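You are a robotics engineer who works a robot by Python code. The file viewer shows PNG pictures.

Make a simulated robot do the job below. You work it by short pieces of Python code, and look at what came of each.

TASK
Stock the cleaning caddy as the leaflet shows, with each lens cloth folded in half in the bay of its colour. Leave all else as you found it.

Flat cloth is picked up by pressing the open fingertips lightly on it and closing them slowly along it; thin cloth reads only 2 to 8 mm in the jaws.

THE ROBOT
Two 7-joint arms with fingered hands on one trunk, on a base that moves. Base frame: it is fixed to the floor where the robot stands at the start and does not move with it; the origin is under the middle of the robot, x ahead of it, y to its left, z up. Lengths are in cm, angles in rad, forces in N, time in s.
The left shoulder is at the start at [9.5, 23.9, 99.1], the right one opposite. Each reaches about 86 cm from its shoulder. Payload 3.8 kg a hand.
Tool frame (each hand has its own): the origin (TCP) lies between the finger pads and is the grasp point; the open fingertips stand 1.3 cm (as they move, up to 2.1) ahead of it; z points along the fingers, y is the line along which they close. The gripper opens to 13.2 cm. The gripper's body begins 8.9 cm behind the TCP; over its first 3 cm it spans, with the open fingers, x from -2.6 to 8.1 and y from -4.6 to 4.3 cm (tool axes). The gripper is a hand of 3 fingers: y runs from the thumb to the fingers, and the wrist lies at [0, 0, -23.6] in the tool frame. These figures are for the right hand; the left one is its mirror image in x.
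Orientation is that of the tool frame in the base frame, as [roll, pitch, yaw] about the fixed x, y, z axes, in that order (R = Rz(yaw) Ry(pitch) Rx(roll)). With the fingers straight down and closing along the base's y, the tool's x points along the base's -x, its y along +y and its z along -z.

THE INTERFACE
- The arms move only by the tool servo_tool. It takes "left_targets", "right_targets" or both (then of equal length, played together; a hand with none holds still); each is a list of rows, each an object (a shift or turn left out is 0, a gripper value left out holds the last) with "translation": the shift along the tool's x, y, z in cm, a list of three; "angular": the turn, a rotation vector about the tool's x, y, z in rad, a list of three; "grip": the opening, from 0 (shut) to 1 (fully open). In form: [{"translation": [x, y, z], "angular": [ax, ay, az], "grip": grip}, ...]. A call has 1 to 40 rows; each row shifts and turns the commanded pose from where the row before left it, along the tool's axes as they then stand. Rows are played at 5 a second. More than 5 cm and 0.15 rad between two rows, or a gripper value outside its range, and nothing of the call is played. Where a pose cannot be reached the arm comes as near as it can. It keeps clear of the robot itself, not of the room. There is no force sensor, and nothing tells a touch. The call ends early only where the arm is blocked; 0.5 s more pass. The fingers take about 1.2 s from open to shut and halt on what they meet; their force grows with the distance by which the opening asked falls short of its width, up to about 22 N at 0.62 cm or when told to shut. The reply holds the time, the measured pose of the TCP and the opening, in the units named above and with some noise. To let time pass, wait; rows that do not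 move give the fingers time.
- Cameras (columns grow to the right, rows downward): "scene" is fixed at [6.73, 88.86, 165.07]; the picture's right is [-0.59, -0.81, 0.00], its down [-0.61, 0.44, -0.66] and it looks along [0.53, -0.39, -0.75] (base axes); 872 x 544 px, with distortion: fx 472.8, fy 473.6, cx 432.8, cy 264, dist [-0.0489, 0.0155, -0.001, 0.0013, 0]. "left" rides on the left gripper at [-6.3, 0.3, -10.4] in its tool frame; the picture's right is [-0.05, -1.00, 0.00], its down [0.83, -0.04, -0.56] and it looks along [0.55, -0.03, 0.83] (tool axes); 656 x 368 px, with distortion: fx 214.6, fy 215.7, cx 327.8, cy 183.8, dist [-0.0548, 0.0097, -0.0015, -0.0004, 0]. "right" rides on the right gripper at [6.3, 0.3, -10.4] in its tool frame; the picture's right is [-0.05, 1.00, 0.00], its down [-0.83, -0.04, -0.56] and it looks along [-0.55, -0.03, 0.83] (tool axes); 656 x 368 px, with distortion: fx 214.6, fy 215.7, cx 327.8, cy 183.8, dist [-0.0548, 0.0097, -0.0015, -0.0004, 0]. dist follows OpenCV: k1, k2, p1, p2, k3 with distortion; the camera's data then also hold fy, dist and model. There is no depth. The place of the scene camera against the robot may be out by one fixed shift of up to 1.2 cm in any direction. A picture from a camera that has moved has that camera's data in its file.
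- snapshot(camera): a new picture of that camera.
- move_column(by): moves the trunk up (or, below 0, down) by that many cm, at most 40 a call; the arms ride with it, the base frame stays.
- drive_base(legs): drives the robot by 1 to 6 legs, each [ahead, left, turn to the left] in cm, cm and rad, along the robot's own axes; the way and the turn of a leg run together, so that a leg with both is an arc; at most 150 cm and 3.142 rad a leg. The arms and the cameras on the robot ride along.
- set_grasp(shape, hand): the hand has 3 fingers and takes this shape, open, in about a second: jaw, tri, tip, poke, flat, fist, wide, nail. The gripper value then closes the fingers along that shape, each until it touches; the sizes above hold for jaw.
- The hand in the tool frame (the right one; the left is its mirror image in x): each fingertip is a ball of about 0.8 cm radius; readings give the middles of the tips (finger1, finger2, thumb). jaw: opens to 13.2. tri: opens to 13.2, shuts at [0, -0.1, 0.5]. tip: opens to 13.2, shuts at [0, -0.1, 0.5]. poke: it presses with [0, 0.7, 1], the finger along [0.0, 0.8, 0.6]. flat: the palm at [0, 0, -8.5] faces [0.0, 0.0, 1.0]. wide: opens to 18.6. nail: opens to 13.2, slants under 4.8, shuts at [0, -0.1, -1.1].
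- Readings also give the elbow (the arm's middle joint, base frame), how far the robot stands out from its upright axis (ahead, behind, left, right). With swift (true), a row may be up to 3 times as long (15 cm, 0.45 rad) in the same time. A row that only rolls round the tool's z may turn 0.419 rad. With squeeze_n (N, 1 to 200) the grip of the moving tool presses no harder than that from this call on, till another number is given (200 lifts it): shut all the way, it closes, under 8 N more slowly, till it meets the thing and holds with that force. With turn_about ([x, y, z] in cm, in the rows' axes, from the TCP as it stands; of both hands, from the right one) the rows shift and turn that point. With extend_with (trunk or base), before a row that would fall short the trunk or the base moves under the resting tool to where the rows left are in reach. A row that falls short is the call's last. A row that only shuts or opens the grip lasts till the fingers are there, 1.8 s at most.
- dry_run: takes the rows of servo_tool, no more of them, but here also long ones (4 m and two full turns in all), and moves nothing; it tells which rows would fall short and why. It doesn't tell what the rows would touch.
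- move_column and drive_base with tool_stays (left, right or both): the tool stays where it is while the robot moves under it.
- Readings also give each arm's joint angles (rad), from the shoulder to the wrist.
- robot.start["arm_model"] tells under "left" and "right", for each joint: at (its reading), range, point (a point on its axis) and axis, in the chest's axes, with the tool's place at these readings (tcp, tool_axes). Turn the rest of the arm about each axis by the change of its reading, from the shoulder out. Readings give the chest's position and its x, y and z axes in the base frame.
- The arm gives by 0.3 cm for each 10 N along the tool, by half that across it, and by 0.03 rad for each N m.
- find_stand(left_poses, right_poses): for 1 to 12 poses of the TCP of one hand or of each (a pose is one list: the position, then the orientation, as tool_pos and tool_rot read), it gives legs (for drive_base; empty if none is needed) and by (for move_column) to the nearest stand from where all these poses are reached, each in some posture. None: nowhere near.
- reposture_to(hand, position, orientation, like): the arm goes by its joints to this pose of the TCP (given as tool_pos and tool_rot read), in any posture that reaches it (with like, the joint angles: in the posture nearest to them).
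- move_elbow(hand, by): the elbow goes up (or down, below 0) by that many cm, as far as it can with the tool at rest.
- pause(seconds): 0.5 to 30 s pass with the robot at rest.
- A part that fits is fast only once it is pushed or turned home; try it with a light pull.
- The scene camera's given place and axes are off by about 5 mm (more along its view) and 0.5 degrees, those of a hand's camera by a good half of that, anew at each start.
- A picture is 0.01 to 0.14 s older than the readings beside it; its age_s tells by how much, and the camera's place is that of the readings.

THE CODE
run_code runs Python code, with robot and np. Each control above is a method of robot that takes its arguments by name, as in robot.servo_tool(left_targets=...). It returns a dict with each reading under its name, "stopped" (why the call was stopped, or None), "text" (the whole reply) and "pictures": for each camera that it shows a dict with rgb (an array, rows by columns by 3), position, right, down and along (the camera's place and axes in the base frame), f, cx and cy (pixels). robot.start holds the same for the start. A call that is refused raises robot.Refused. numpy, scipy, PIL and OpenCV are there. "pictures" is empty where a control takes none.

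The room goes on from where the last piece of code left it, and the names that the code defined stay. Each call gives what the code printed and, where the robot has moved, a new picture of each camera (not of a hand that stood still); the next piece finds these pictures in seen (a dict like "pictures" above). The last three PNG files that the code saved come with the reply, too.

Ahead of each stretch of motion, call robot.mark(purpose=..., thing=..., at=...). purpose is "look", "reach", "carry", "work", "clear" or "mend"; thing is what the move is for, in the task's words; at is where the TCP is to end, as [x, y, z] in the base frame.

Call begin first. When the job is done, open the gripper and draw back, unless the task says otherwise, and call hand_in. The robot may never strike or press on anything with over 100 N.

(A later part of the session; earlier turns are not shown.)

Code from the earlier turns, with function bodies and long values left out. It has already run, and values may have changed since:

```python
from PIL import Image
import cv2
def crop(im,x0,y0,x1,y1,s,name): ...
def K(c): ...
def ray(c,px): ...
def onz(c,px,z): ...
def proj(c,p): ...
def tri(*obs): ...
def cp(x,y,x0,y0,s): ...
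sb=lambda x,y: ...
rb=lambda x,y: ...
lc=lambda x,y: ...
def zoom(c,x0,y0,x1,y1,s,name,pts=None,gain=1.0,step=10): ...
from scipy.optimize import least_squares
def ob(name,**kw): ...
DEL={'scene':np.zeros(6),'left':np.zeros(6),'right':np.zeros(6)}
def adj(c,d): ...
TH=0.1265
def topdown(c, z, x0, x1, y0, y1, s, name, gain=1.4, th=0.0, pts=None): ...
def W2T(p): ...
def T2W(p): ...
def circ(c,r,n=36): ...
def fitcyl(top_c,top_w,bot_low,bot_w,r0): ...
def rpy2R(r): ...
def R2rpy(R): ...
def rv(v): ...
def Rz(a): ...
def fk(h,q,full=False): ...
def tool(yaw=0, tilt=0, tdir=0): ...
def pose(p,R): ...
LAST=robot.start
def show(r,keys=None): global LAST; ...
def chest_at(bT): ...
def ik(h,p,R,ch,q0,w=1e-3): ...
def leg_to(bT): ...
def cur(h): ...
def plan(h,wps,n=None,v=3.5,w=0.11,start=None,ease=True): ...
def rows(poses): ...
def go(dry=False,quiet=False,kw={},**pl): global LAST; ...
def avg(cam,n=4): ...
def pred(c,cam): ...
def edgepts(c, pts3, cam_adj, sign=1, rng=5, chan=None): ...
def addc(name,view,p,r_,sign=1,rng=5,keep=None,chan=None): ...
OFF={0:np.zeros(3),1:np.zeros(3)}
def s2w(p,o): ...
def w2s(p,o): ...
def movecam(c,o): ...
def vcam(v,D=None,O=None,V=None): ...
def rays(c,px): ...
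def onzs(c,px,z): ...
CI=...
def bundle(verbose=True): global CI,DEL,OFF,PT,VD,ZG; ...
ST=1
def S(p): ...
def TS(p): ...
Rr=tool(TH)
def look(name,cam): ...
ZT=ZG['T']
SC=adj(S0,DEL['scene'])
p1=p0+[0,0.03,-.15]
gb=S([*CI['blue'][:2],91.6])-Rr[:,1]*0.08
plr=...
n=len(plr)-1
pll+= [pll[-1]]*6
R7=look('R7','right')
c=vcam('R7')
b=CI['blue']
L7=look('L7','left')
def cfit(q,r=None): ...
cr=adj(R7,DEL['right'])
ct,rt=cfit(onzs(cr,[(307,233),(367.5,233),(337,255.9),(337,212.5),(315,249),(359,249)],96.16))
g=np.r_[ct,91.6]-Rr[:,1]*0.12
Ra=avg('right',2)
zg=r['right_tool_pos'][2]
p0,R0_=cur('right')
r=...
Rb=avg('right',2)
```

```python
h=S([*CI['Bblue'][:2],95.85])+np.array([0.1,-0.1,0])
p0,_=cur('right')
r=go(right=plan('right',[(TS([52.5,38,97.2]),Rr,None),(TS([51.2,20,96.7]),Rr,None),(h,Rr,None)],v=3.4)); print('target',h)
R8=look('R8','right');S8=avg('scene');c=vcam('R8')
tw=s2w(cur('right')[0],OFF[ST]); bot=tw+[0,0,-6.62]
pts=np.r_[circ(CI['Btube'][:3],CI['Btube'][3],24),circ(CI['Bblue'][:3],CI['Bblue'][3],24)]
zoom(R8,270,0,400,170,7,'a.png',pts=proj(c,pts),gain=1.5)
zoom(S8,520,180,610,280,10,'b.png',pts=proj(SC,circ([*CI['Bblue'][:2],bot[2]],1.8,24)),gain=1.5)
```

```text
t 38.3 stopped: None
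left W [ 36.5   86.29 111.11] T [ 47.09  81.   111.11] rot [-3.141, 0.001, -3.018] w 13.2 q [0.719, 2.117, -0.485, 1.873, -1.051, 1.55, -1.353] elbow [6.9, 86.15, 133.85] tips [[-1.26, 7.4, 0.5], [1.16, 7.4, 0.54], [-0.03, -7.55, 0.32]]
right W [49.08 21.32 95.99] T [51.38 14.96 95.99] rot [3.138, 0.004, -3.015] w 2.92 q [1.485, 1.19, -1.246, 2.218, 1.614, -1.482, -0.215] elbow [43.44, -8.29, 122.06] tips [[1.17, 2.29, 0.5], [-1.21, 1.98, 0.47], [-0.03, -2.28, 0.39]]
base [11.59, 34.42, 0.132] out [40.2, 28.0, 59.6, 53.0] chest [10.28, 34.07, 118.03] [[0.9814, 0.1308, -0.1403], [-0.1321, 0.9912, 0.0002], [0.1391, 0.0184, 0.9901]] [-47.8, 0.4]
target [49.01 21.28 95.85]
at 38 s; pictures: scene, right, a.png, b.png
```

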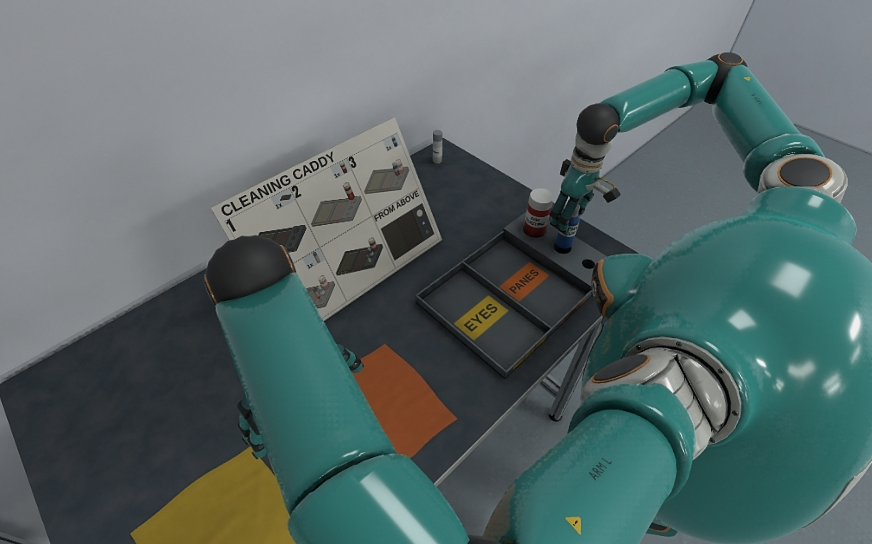

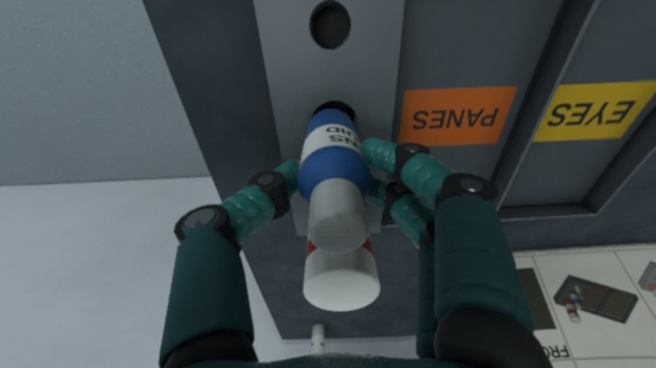

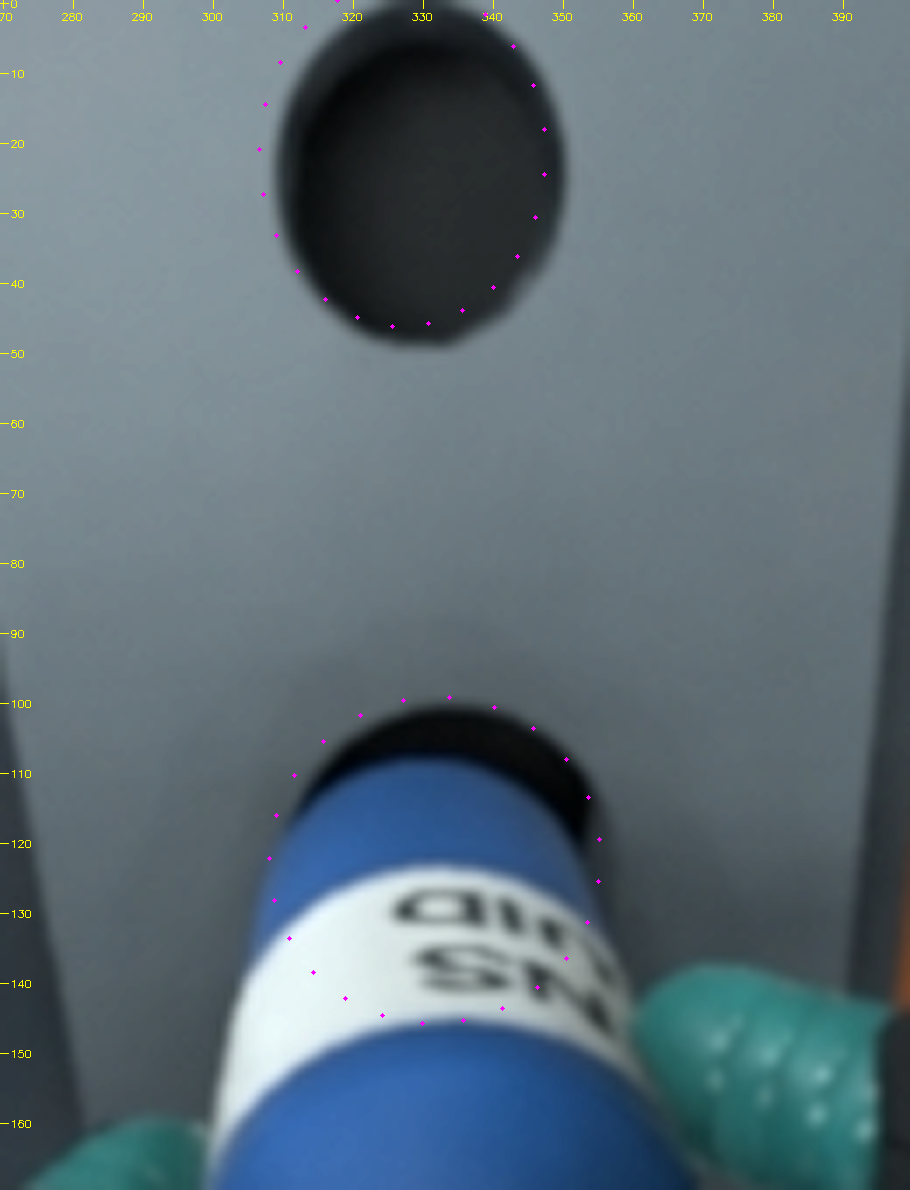

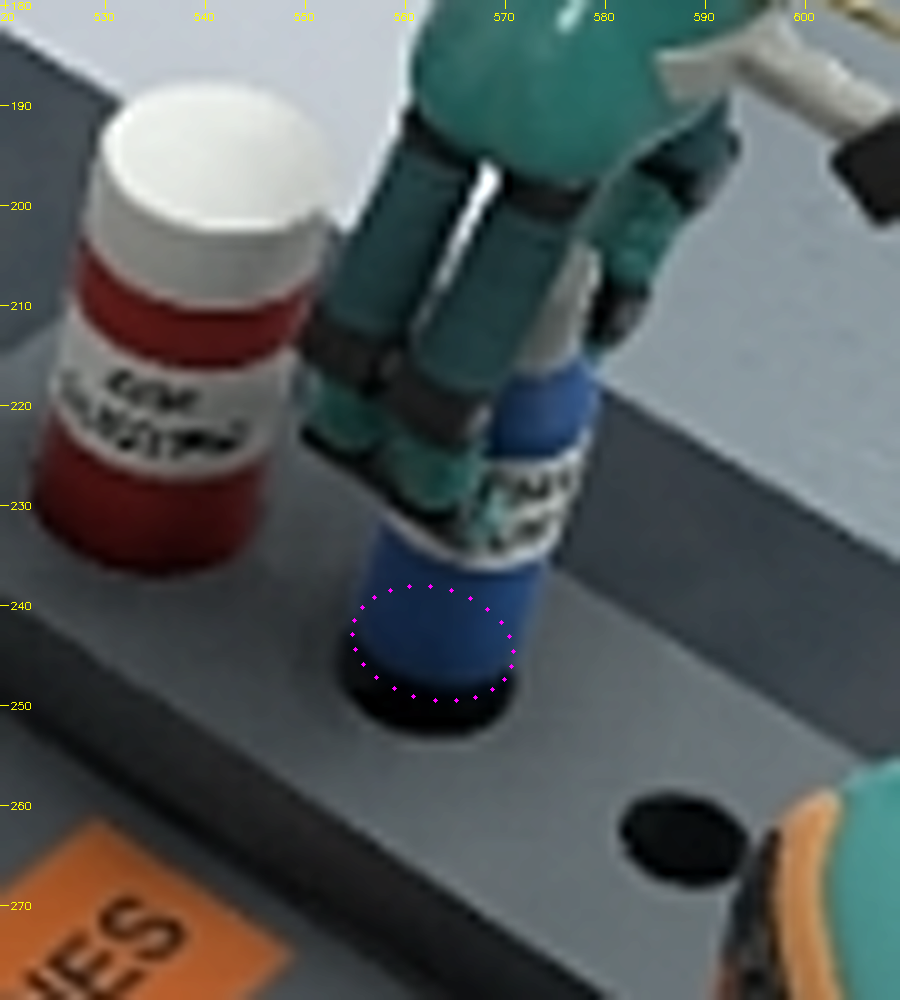

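```python
cr=adj(R8,DEL['right']); p0,R0_=cur('right'); zbot=p0[2]-6.62
e=edgepts(R8,circ(S(CI['Bblue'][:3])+[.1,.12,0],1.99,48),cr,1,3); e=e[(e[:,1]<114)&(e[:,0]>316)]
hc=cfit(onzs(cr,e[:,:2],ZG['B']),1.99); print('hole',hc,len(e))
e2=edgepts(R8,circ(S(CI['Btube'][:3])+[.1,.12,0],1.38,36),cr,1,3); e2=e2[e2[:,1]>3]
print('small hole',cfit(onzs(cr,e2[:,:2],ZG['B'])),S(CI['Btube'][:3]))
e3=edgepts(R8,circ([p0[0],p0[1],zbot],1.8,48),cr,-1,4,chan=[-.5,0,1]); e3=e3[e3[:,1]<121]
q=onzs(cr,e3[:,:2],zbot); print('foot',cfit(q),cfit(q,1.8),'tcp',p0)
print('top',cfit(onzs(cr,[(307.7,229),(368.6,229),(338,252)],zbot+11.3),1.17))
zoom(R8,290,85,380,150,10,'a.png',pts=np.r_[e[:,:2],e3[:,:2]],gain=1.5)
```

```text
hole (array([49.01, 21.56]), np.float64(0.0197835616170714)) 14
small hole (array([42.1 , 20.68]), np.float64(1.4055468890007046)) [41.96 20.49 88.41]
foot (array([49.25, 21.29]), np.float64(1.881714274441073)) (array([49.15, 21.28]), np.float64(0.04047057534559251)) tcp [49.08 21.32 95.99]
top (array([48.86, 21.41]), np.float64(0.05238076558236848))
at 38 s; pictures: a.png
```

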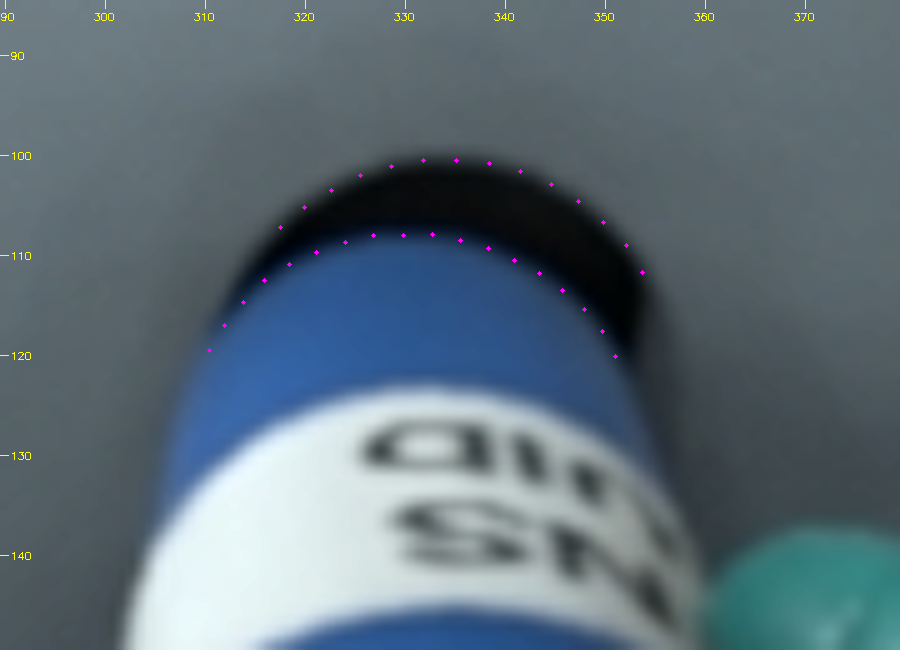

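```python
p0,R0_=cur('right'); R1=rv([.009,.02,0])@R0_; d=np.array([-.03,.22,0])
zend=zg+0.62
pl=[(p0,R0_,0.)]+[(np.r_[(p0+d)[:2],z],R1,0.) for z in(95.65,95.35,95.1,94.6,93.9,93.1,92.5,zend)]
r=go(right=pl); print(zend)
Ra=avg('right',2)
Image.fromarray(np.hstack([zoom(R8,230,60,440,300,3,None,gain=1.4),zoom(Ra,230,60,440,300,3,None,gain=1.4)])).save('a.png')
```

```text
t 40.3 stopped: None
left W [ 36.47  86.31 111.1 ] T [ 47.07  81.02 111.1 ] rot [3.14, 0.001, -3.018] w 13.2 q [0.716, 2.112, -0.482, 1.873, -1.056, 1.553, -1.351] elbow [6.9, 86.15, 133.85] tips [[-1.26, 7.4, 0.5], [1.16, 7.4, 0.54], [-0.03, -7.55, 0.32]]
right W [48.98 21.44 92.09] T [51.29 15.09 92.09] rot [3.132, -0.015, -3.015] w 2.92 q [1.424, 1.152, -1.306, 2.192, 1.534, -1.424, -0.218] elbow [43.85, -7.59, 120.33] tips [[1.17, 2.29, 0.5], [-1.21, 1.98, 0.47], [-0.03, -2.28, 0.39]]
base [11.59, 34.42, 0.132] out [40.1, 28.0, 59.7, 52.7] chest [10.19, 34.09, 118.07] [[0.9819, 0.1308, -0.1372], [-0.132, 0.9912, -0.0001], [0.136, 0.0182, 0.9905]] [-47.8, 0.4]
92.11
at 40 s; pictures: scene, right, a.png
```

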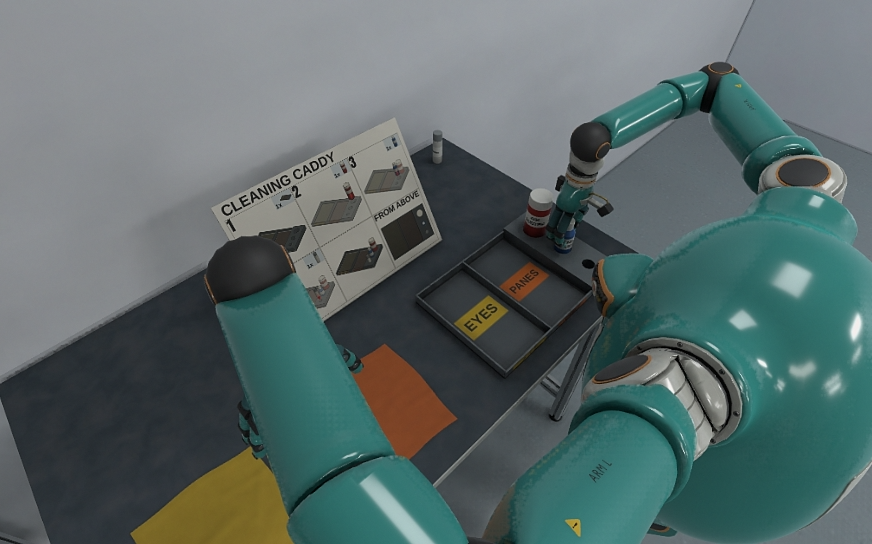

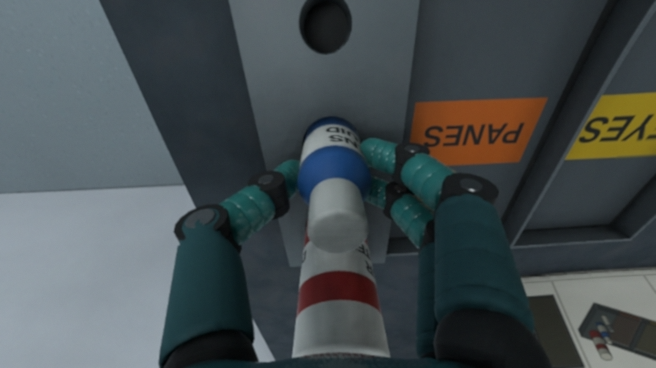

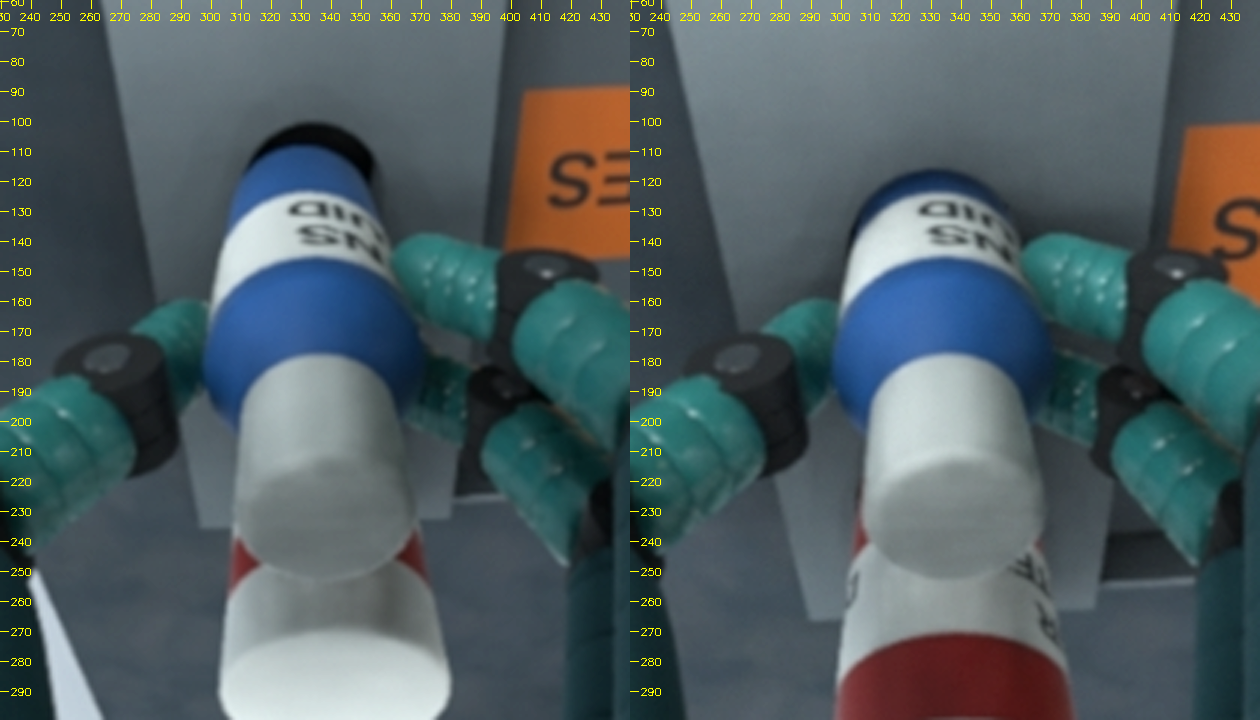

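```python
qR=np.array(LAST['right_joint angles'])
for b in[(19,27,.6),(19,29,.5),(18.5,27,.7)]:
    ch=chest_at(b); sh=ch[0]+ch[1]@np.array([3.3,-23.2,3.5]); print(b,'shoulder',W2T(sh))
    for t in(8,12,15,20):
        for z in(91.3,100):
            q,e,m=ik('right',T2W([97.33,9.92,z]),tool(TH,np.radians(t),TH),ch,qR); print('  ',t,z,q,round(e,2),round(m,2))
for b in[(17,58,0),(17,62,0),(17,60,-.2)]:
    ch=chest_at(b)
    for a in(0,-.4,.4):
        q,e,m=ik('right',T2W([44.1,15.1,94]),tool(TH+a,np.radians(13),TH+a),ch,qR); print(b,a,q,round(e,2),round(m,2))
p0,R0_=cur('right')
robot.mark(purpose='clear',thing='blue bottle',at=(p0+[0,0,10]).tolist())
r=go(right=[(p0,R0_,0.0),(p0,R0_,.44)],quiet=True); print(r['right_tool_pos'],r['right_width'])
gt=S([*PT['tubetop'][:2],91.3])
robot.mark(purpose='reach',thing='white tube',at=gt.tolist())
p0,R0_=cur('right'); Rt=tool(TH,np.radians(13),TH)
pl=plan('right',[(p0+[0,0,5],Rr,.44),(p0+[.8,-.5,9.6],Rr,.44),(TS([58,11.5,103.3]),Rr,.44),(TS([73,10,103]),tool(TH,.12,TH),.44)],v=3.4)
go(right=pl,dry=True); r=go(right=pl)
```

```text
(19, 27, 0.6) shoulder [ 34.26   9.62 121.02]
   8 91.3 [ 1.3   1.26 -1.28  0.82  1.67 -1.3  -1.13] 0.0 0.71
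   8 100 [ 1.52  1.32 -1.42  0.82  1.74 -1.42 -1.14] 0.0 0.59
   12 91.3 [ 1.26  1.32 -1.26  0.97  1.62 -1.22 -1.03] 0.0 0.79
   12 100 [ 1.48  1.39 -1.38  0.97  1.68 -1.35 -1.05] 0.0 0.66
   15 91.3 [ 1.24  1.36 -1.25  1.06  1.57 -1.16 -0.97] 0.0 0.85
   15 100 [ 1.45  1.43 -1.34  1.07  1.63 -1.3  -0.99] 0.0 0.71
   20 91.3 [ 1.2   1.42 -1.26  1.19  1.5  -1.07 -0.86] 0.0 0.94
   20 100 [ 1.39  1.49 -1.3   1.21  1.55 -1.22 -0.9 ] 0.0 0.79
(19, 29, 0.5) shoulder [ 32.45  10.18 121.02]
   8 91.3 [ 1.38  1.06 -1.28  0.58  1.65 -1.33 -1.26] 0.0 0.55
   8 100 [ 1.57  1.12 -1.42  0.59  1.72 -1.45 -1.27] 0.0 0.56
   12 91.3 [ 1.34  1.16 -1.27  0.79  1.6  -1.25 -1.14] 0.0 0.76
   12 100 [ 1.53  1.22 -1.38  0.8   1.67 -1.37 -1.15] 0.0 0.64
   15 91.3 [ 1.31  1.21 -1.26  0.91  1.56 -1.19 -1.06] 0.0 0.82
   15 100 [ 1.5   1.27 -1.36  0.92  1.63 -1.32 -1.08] 0.0 0.69
   20 91.3 [ 1.27  1.28 -1.26  1.07  1.48 -1.1  -0.95] 0.0 0.91
   20 100 [ 1.46  1.34 -1.31  1.08  1.55 -1.24 -0.98] 0.0 0.77
(18.5, 27, 0.7) shoulder [ 35.42  11.23 121.02]
   8 91.3 [ 1.18  1.42 -1.23  0.93  1.71 -1.26 -1.1 ] 0.0 0.74
   8 100 [ 1.43  1.49 -1.39  0.93  1.76 -1.4  -1.11] 0.0 0.61
   12 91.3 [ 1.14  1.48 -1.22  1.06  1.66 -1.18 -1.01] 0.0 0.83
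   12 100 [ 1.38  1.55 -1.33  1.06  1.71 -1.33 -1.04] 0.0 0.68
   15 91.3 [ 1.12  1.52 -1.22  1.14  1.63 -1.11 -0.95] 0.0 0.89
   15 100 [ 1.34  1.59 -1.3   1.15  1.67 -1.27 -0.98] 0.0 0.73
   20 91.3 [ 1.1   1.58 -1.25  1.27  1.55 -1.01 -0.84] 0.0 0.99
   20 100 [ 1.29  1.65 -1.27  1.28  1.6  -1.18 -0.89] 0.0 0.82
(17, 58, 0) 0 [ 0.97  2.22 -1.28  2.44  1.54 -0.78 -0.98] 0.01 0.07
(17, 58, 0) -0.4 [ 0.61  2.22 -0.91  2.47  1.46 -0.78 -0.41] 0.01 0.05
(17, 58, 0) 0.4 [ 1.2   2.21 -1.49  2.38  1.68 -0.81 -1.55] 0.01 0.14
(17, 62, 0) 0 [ 1.19  2.24 -1.51  2.33  1.61 -0.81 -1.18] 0.0 0.18
(17, 62, 0) -0.4 [ 1.13  2.21 -1.43  2.38  1.48 -0.87 -0.63] 0.01 0.13
(17, 62, 0) 0.4 [ 1.24  2.24 -1.57  2.26  1.78 -0.81 -1.75] 0.0 0.25
(17, 60, -0.2) 0 [ 1.    1.89 -1.09  2.27  1.55 -1.   -1.05] 0.0 0.25
(17, 60, -0.2) -0.4 [ 0.77  1.83 -0.8   2.29  1.45 -1.14 -0.54] 0.0 0.22
(17, 60, -0.2) 0.4 [ 1.14  1.9  -1.26  2.2   1.69 -0.96 -1.59] 0.0 0.31
[49.11, 21.5, 92.04] 5.74
every row is in reach
right fingertips at the last pose, as now bent (base frame): [[69.6, 22.4, 102.3], [71.9, 22.8, 102.6], [71.7, 15.2, 102.5]]
t 44.2 stopped: None
left W [ 36.51  86.3  111.11] T [ 47.11  81.   111.11] rot [-3.141, 0.001, -3.018] w 13.2 q [0.719, 2.121, -0.485, 1.874, -1.049, 1.548, -1.354] elbow [6.8, 86.29, 134.12] tips [[-1.26, 7.4, 0.5], [1.16, 7.4, 0.54], [-0.03, -7.55, 0.32]]
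right W [ 71.15  18.92 103.06] T [ 72.97   9.79 103.06] rot [-3.141, 0.118, -3.013] w 5.8 q [1.639, 1.002, -1.239, 1.374, 1.609, -1.562, -0.84] elbow [47.08, -2.23, 123.75] tips [[1.18, 3.69, 0.51], [-1.15, 3.72, 0.48], [0.04, -3.85, 0.38]]
base [11.6, 34.42, 0.132] out [60.0, 28.0, 59.6, 47.5] chest [10.25, 34.15, 118.03] [[0.9813, 0.1307, -0.1417], [-0.132, 0.9912, -0.0001], [0.1404, 0.0188, 0.9899]] [-47.8, 0.4]
at 44 s; pictures: scene, right
```

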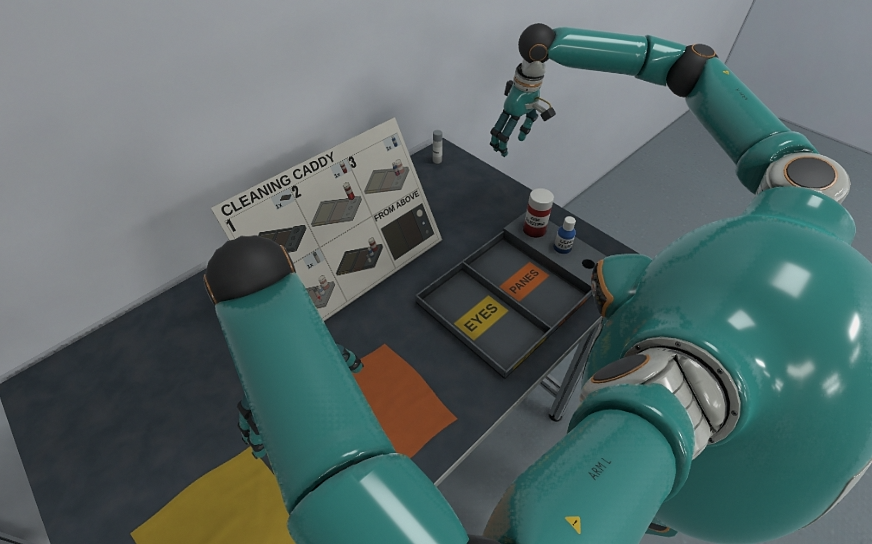

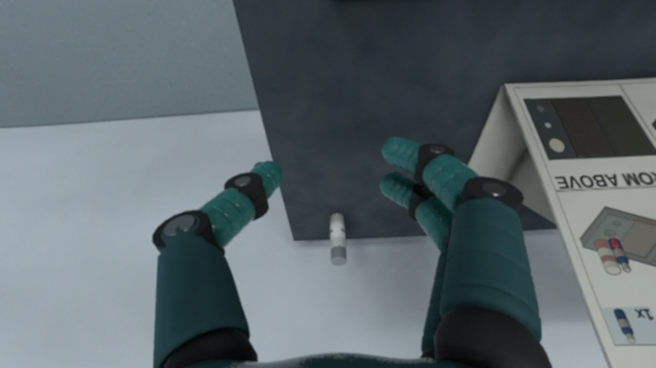

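```python
R9=look('R9','right')
lg=leg_to((18.7,29,.5)); print(lg)
r=robot.drive_base(legs=[lg],tool_stays='right'); show(r)
print('tube top',tri((SC,(437.2,132.1)),(vcam('R9'),(339,260.8))))
zoom(R9,280,190,400,290,8,'a.png',pts=proj(vcam('R9'),np.r_[circ(PT['tubetop'],1.25,16),circ([*PT['tubetop'][:2],ZT],1.25,16),[PT['T2']]]),gain=1.4)
```

```text
[1.8578616896182978, -4.321138148040978, 0.49450000000000005]
t 48.9 stopped: None
left W [ 12.21  88.46 111.08] T [ 23.27  86.21 111.08] rot [3.141, -0.004, -2.521] w 13.2 q [0.737, 2.108, -0.497, 1.874, -1.059, 1.559, -1.347] elbow [-13.99, 74.52, 133.84] tips [[-1.26, 7.4, 0.5], [1.16, 7.4, 0.54], [-0.03, -7.55, 0.32]]
right W [ 71.32  18.77 103.15] T [ 73.12   9.62 103.15] rot [3.14, 0.123, -3.016] w 5.8 q [1.4, 1.812, -1.196, 2.016, 1.733, -1.424, -0.518] elbow [54.16, -7.94, 128.03] tips [[1.18, 3.69, 0.51], [-1.15, 3.72, 0.48], [0.04, -3.85, 0.38]]
base [14.84, 30.85, 0.626] out [43.1, 28.0, 59.8, 61.8] chest [13.76, 30.06, 118.19] [[0.8014, 0.5817, -0.1391], [-0.5874, 0.8093, -0.0002], [0.1125, 0.0819, 0.9903]] [-47.8, 0.4]
tube top (array([95.2 , 22.2 , 94.39]), [0.01, 0.01])
at 49 s; pictures: scene, left, a.png
```

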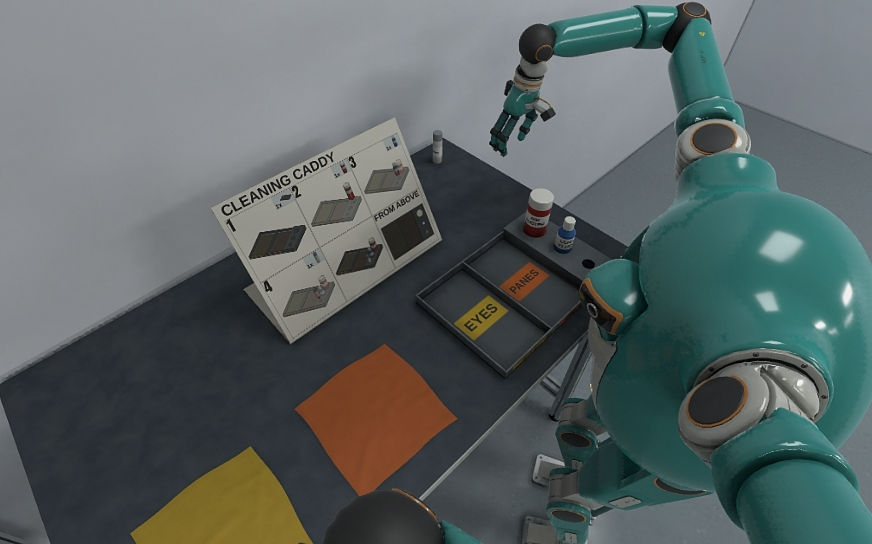

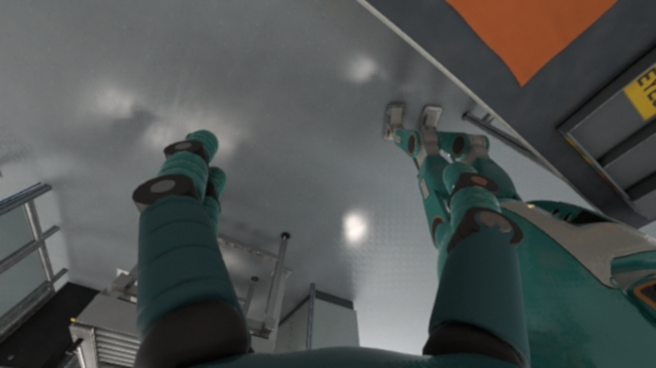

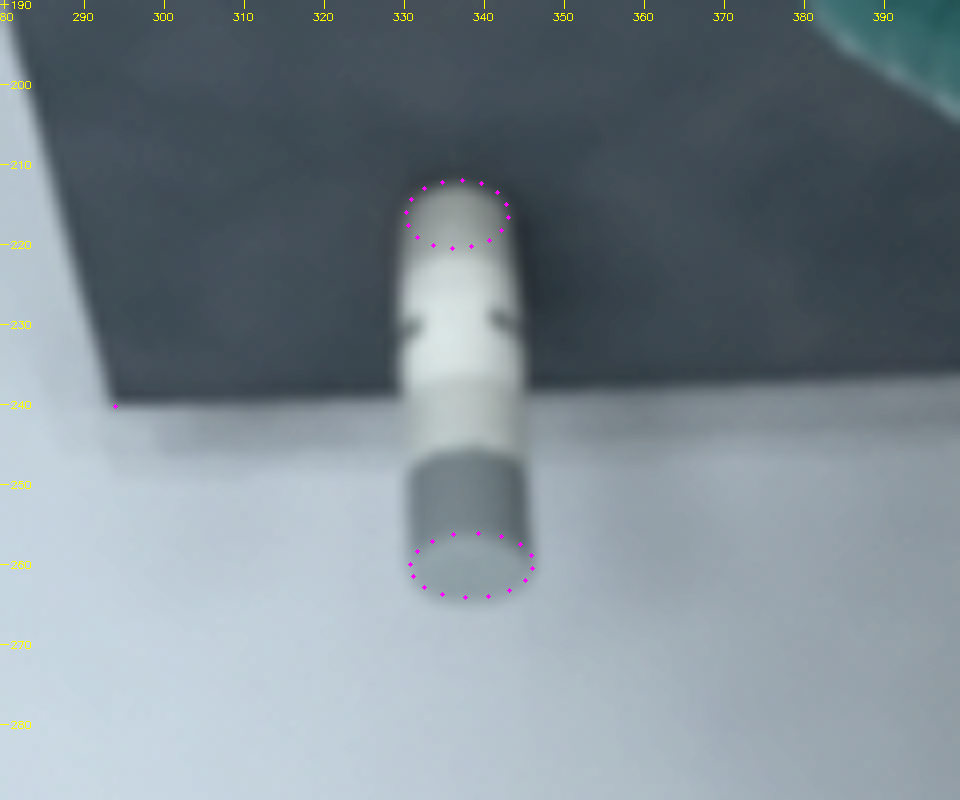

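```python
ST=2;OFF[2]=np.zeros(3)
ex=np.array([np.cos(TH),np.sin(TH),0]);ey=np.array([-np.sin(TH),np.cos(TH),0]);ez=np.array([0,0,1.])
Rt=tool(TH,np.radians(10),TH)
gt=np.r_[95.3,22.15,91.3]-.09*ex-.15*ey
pl=plan('right',[(gt-6*ex+7.5*ez,Rt,.44),(gt-.8*ex+4.3*ez,Rt,.42),(gt,Rt,.42)],v=3.0)
go(right=pl,dry=True); r=go(right=pl)
R10=look('R10','right');c=vcam('R10')
zoom(R10,240,70,420,270,6,'a.png',pts=proj(c,np.r_[circ(PT['tubetop'],1.25,16),circ([*PT['tubetop'][:2],ZT],1.25,16),[PT['T2']]]),gain=1.4)
```

```text
every row is in reach
right fingertips at the last pose, as now bent (base frame): [[93.6, 25.6, 90.5], [95.9, 25.9, 90.9], [95.7, 18.3, 90.8]]
t 51.7 stopped: None
left W [ 12.19  88.43 111.11] T [ 23.25  86.19 111.11] rot [3.141, -0.002, -2.521] w 13.2 q [0.747, 2.128, -0.504, 1.878, -1.047, 1.55, -1.356] elbow [-14.21, 74.08, 134.1] tips [[-1.26, 7.4, 0.5], [1.16, 7.4, 0.54], [-0.03, -7.55, 0.32]]
right W [95.08 22.07 91.01] T [97.1   9.9  91.01] rot [3.14, 0.172, -3.015] w 5.61 q [1.353, 1.107, -1.234, 0.698, 1.592, -1.3, -1.187] elbow [63.87, 9.72, 117.29] tips [[1.17, 3.57, 0.5], [-1.2, 3.61, 0.44], [0.0, -3.66, 0.41]]
base [14.83, 30.85, 0.626] out [63.9, 28.0, 59.5, 60.6] chest [14.12, 30.25, 118.06] [[0.8003, 0.581, -0.1485], [-0.5875, 0.8092, 0.0], [0.1202, 0.0873, 0.9889]] [-47.8, 0.4]
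at 52 s; pictures: scene, right, a.png
```

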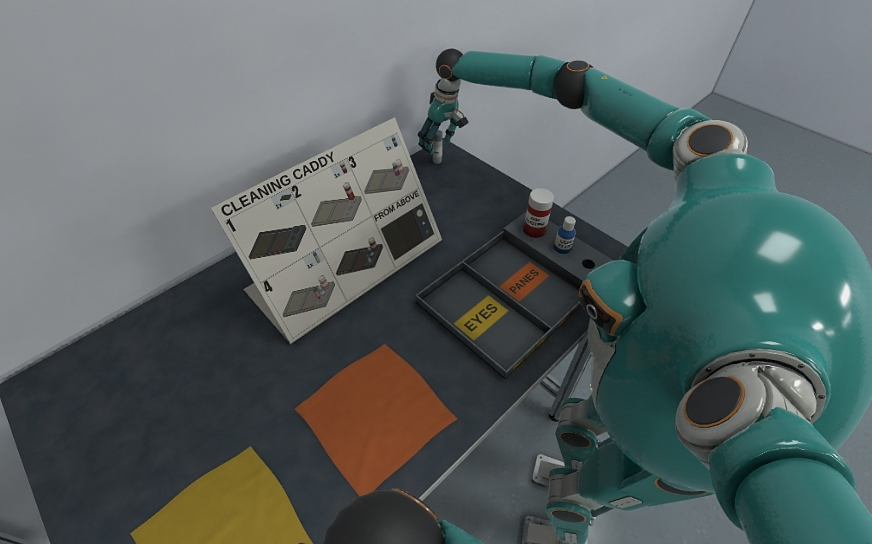

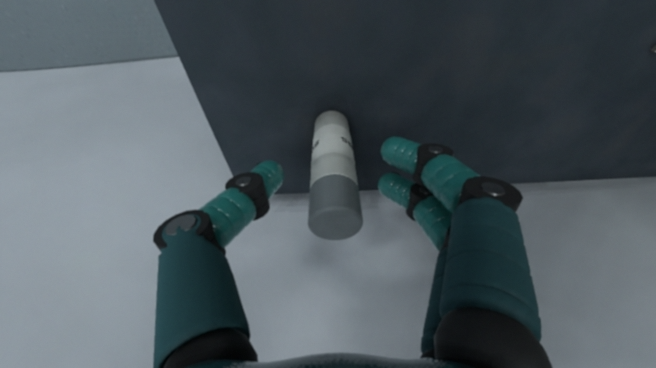

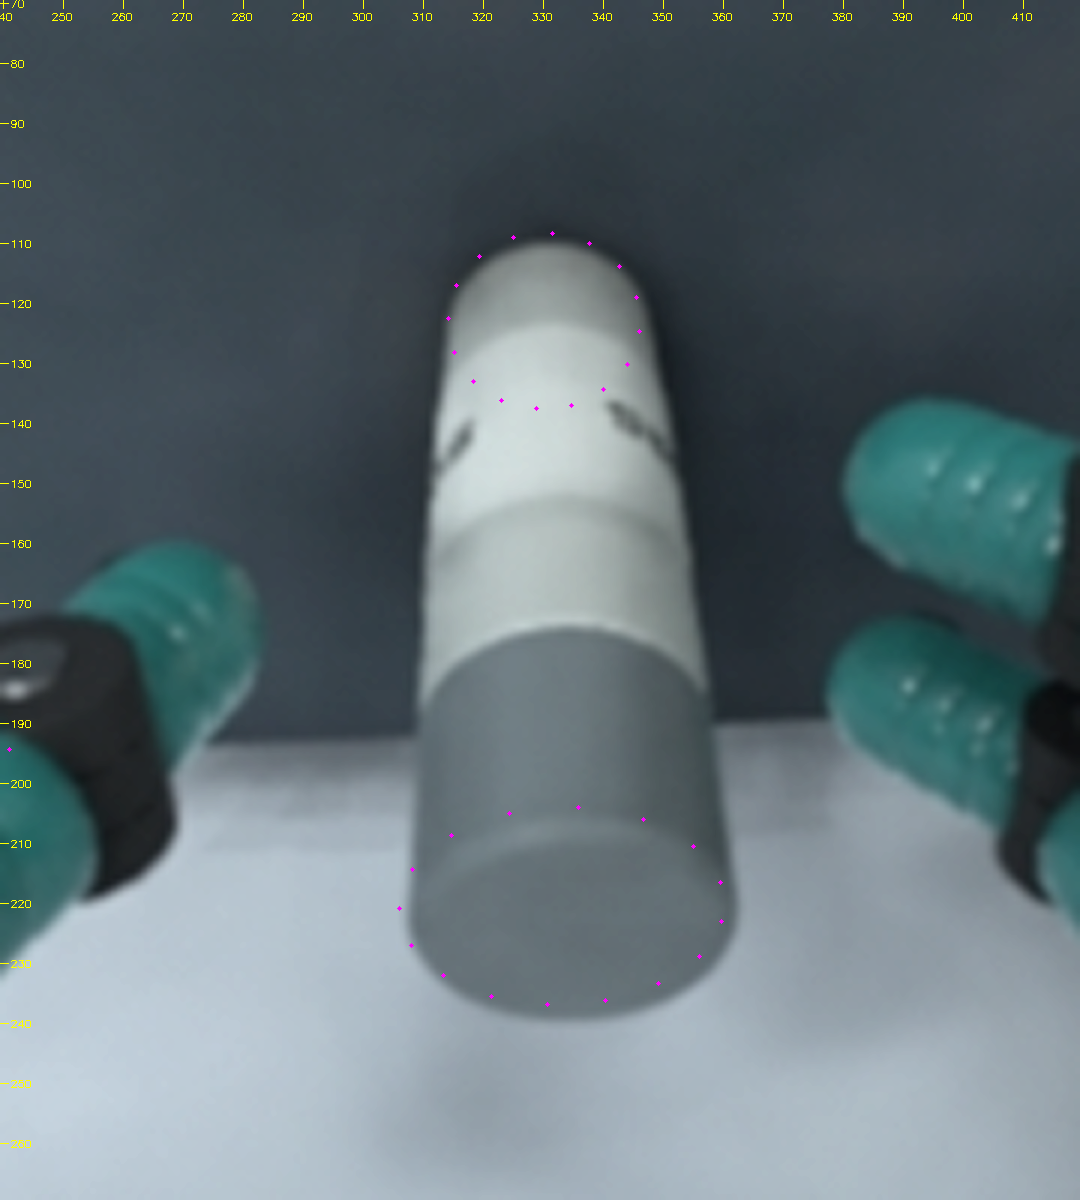

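```python
p0,R0_=cur('right'); g=p0+np.array([.2,.02,0.05])
r=go(right=[(p0,R0_,.42),(g,R0_,.35),(g,R0_,.27),(g,R0_,0.0)],quiet=True); print(r['right_tool_pos'],r['right_tool_rot'],r['right_width'],r['right_fingertips'])
Ra=avg('right',2); zg=r['right_tool_pos'][2]
robot.mark(purpose='carry',thing='white tube',at=[*CI['Btube'][:2],91.7])
p0,R0_=cur('right')
if 1.3<r['right_width']<2.8:
    r=go(right=plan('right',[(p0+4*ez-1.0*ex,Rt,None)],v=1.5))
Rb=avg('right',2);Sb=avg('scene',3)
Image.fromarray(np.hstack([zoom(Ra,250,70,420,270,4,None,gain=1.4),zoom(Rb,250,70,420,270,4,None,gain=1.4)])).save('a.png')
zoom(Sb,405,95,480,175,10,'b.png',gain=1.3)
```

```text
[95.21, 21.93, 91.27] [-3.142, 0.172, -3.015] 1.74 [[1.19, 1.67, 0.52], [-1.18, 1.59, 0.52], [0.04, -1.73, 0.36]]
t 55.5 stopped: None
left W [ 12.2   88.44 111.09] T [ 23.26  86.19 111.09] rot [3.141, -0.004, -2.521] w 13.2 q [0.742, 2.117, -0.501, 1.876, -1.054, 1.553, -1.353] elbow [-14.28, 74.28, 133.86] tips [[-1.26, 7.4, 0.5], [1.16, 7.4, 0.54], [-0.03, -7.55, 0.32]]
right W [94.3  21.93 95.23] T [96.31  9.86 95.23] rot [-3.141, 0.173, -3.012] w 1.75 q [1.407, 1.176, -1.255, 0.799, 1.602, -1.358, -1.138] elbow [63.37, 8.58, 119.54] tips [[1.19, 1.67, 0.52], [-1.18, 1.59, 0.52], [0.04, -1.73, 0.36]]
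base [14.83, 30.85, 0.626] out [62.8, 28.0, 59.6, 59.3] chest [13.97, 30.0, 118.07] [[0.8008, 0.5814, -0.1437], [-0.5875, 0.8092, 0.0], [0.1163, 0.0845, 0.9896]] [-47.8, 0.4]
at 56 s; pictures: scene, right, a.png, b.png
```

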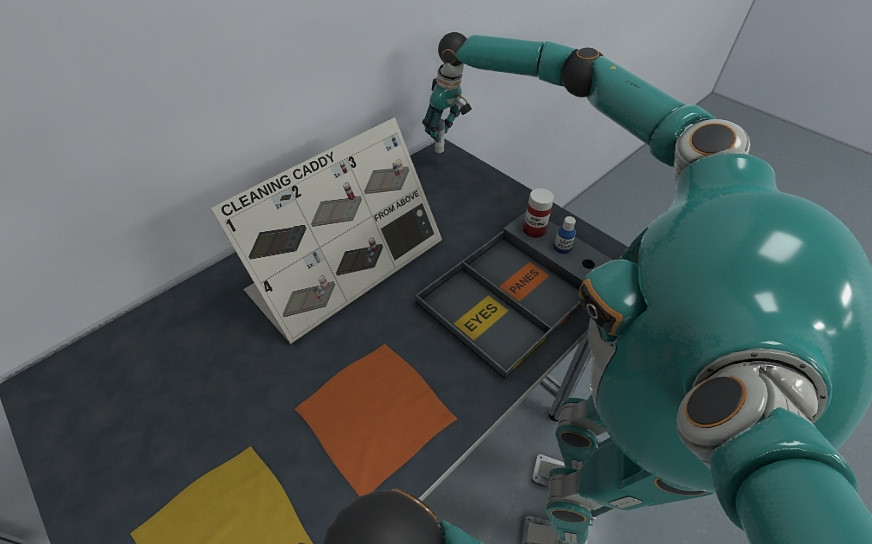

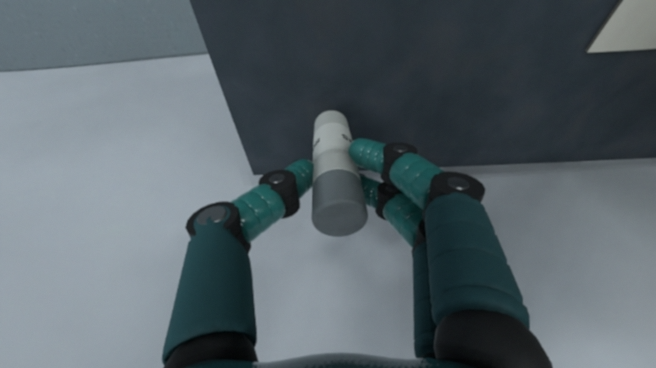

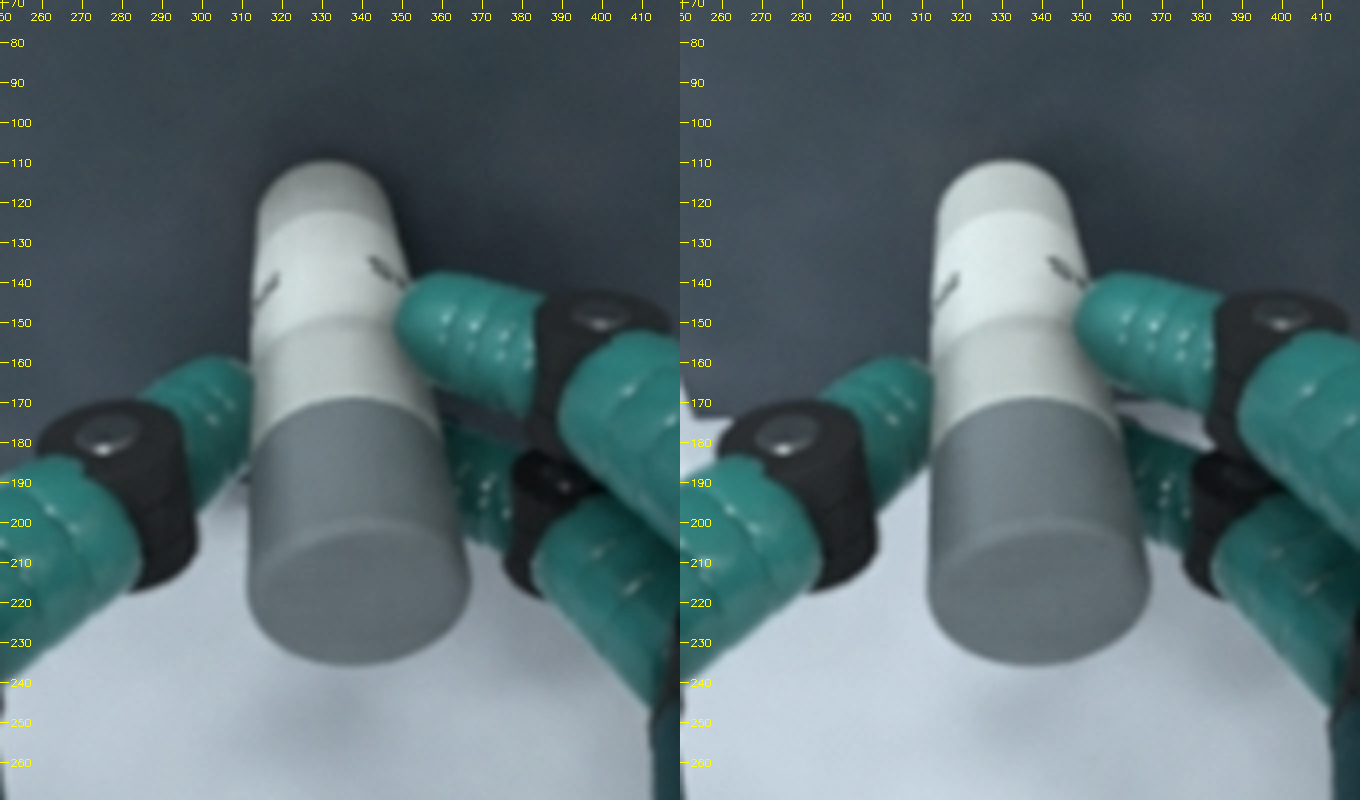

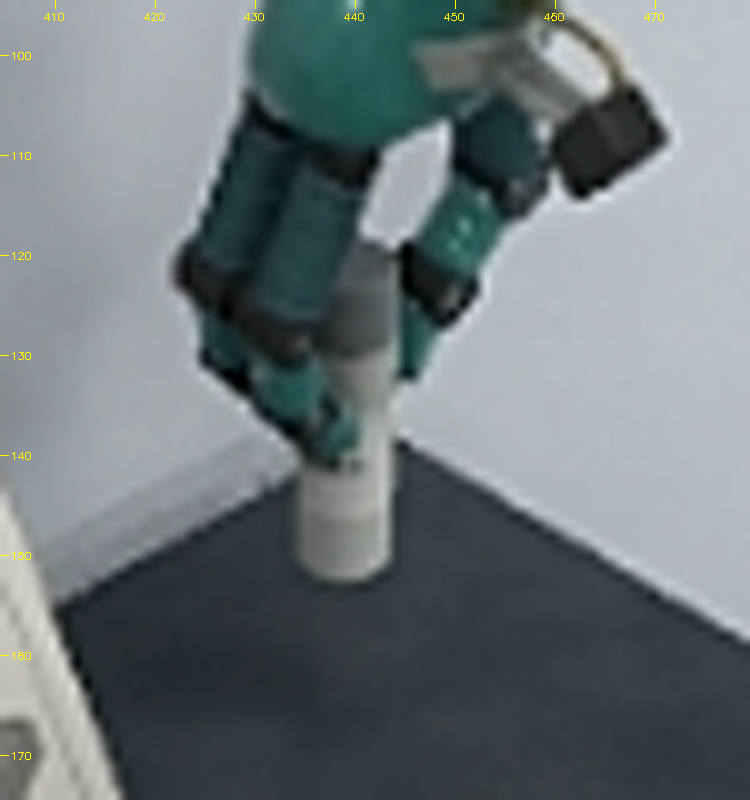

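```python
RB_hold=Rb; HOLDPOSE=cur('right')
def mask(im,col):
    h=cv2.cvtColor(im,cv2.COLOR_RGB2HSV)
    return (((h[...,0]>=5)&(h[...,0]<=15)) if col=='o' else ((h[...,0]>=18)&(h[...,0]<=32)))&(h[...,1]>130)&(h[...,2]>45)
def outline(c,col,z,seed=None):
    m=mask(c['rgb'],col).astype(np.uint8); n,lab,stt,_=cv2.connectedComponentsWithStats(m)
    k=1+np.argmax(stt[1:,4]); cs=cv2.findContours((lab==k).astype(np.uint8),cv2.RETR_EXTERNAL,cv2.CHAIN_APPROX_NONE)[0]
    return W2T(onzs(c,max(cs,key=len)[:,0].astype(float),z))
zc=ZT+.2
import matplotlib; matplotlib.use('Agg'); import matplotlib.pyplot as plt
fig,ax=plt.subplots(figsize=(13,6.5))
for c_,k in((SC,'k'),(vcam('L7'),'r'),(vcam('L2'),'m'),(adj(R7,DEL['right']),'b')):
    for col in'oy':
        o=outline(c_,col,zc); ax.plot(o[:,1],o[:,0],k+'.',ms=2)
ax.set_xlim(115,55);ax.set_ylim(37,66);ax.set_aspect('equal');ax.set_xticks(range(56,115,2));ax.set_yticks(range(38,66,2));ax.grid();fig.tight_layout();fig.savefig('a.png',dpi=100)
topdown(SC,zc,36,66,55,112,24,'b.png',th=TH,gain=1.3)
for n in ('W1','W2','W3','W4','B3','B4'): print(n,W2T(PT[n]))
```

```text
Traceback (most recent call last):
  File "code36", line 11, in <module>
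    import matplotlib; matplotlib.use('Agg'); import matplotlib.pyplot as plt
    ^^^^^^^^^^^^^^^^^
ModuleNotFoundError: No module named 'matplotlib'
at 56 s; pictures: none, as the robot has not moved
```

```python
im=topdown(SC,zc,36,66,55,112,24,None,th=TH,gain=1.3)
for c_,k in((vcam('L7'),(255,0,0)),(adj(R7,DEL['right']),(0,0,255))):
    for col in'oy':
        o=outline(c_,col,zc)
        for p in o[::2]: cv2.circle(im,(int((112-p[1])*24),int((66-p[0])*24)),1,k,-1)
Image.fromarray(im).save('a.png')
for n in ('W1','W2','W3','W4','B3','B4'): print(n,W2T(PT[n]))
```

```text
W1 [39.63 47.82 87.55]
W2 [64.1  47.88 87.55]
W3 [64.12 34.12 87.55]
W4 [39.67 34.05 87.54]
B3 [39.38 20.05 88.41]
B4 [64.39 20.08 88.41]
at 56 s; pictures: a.png
```

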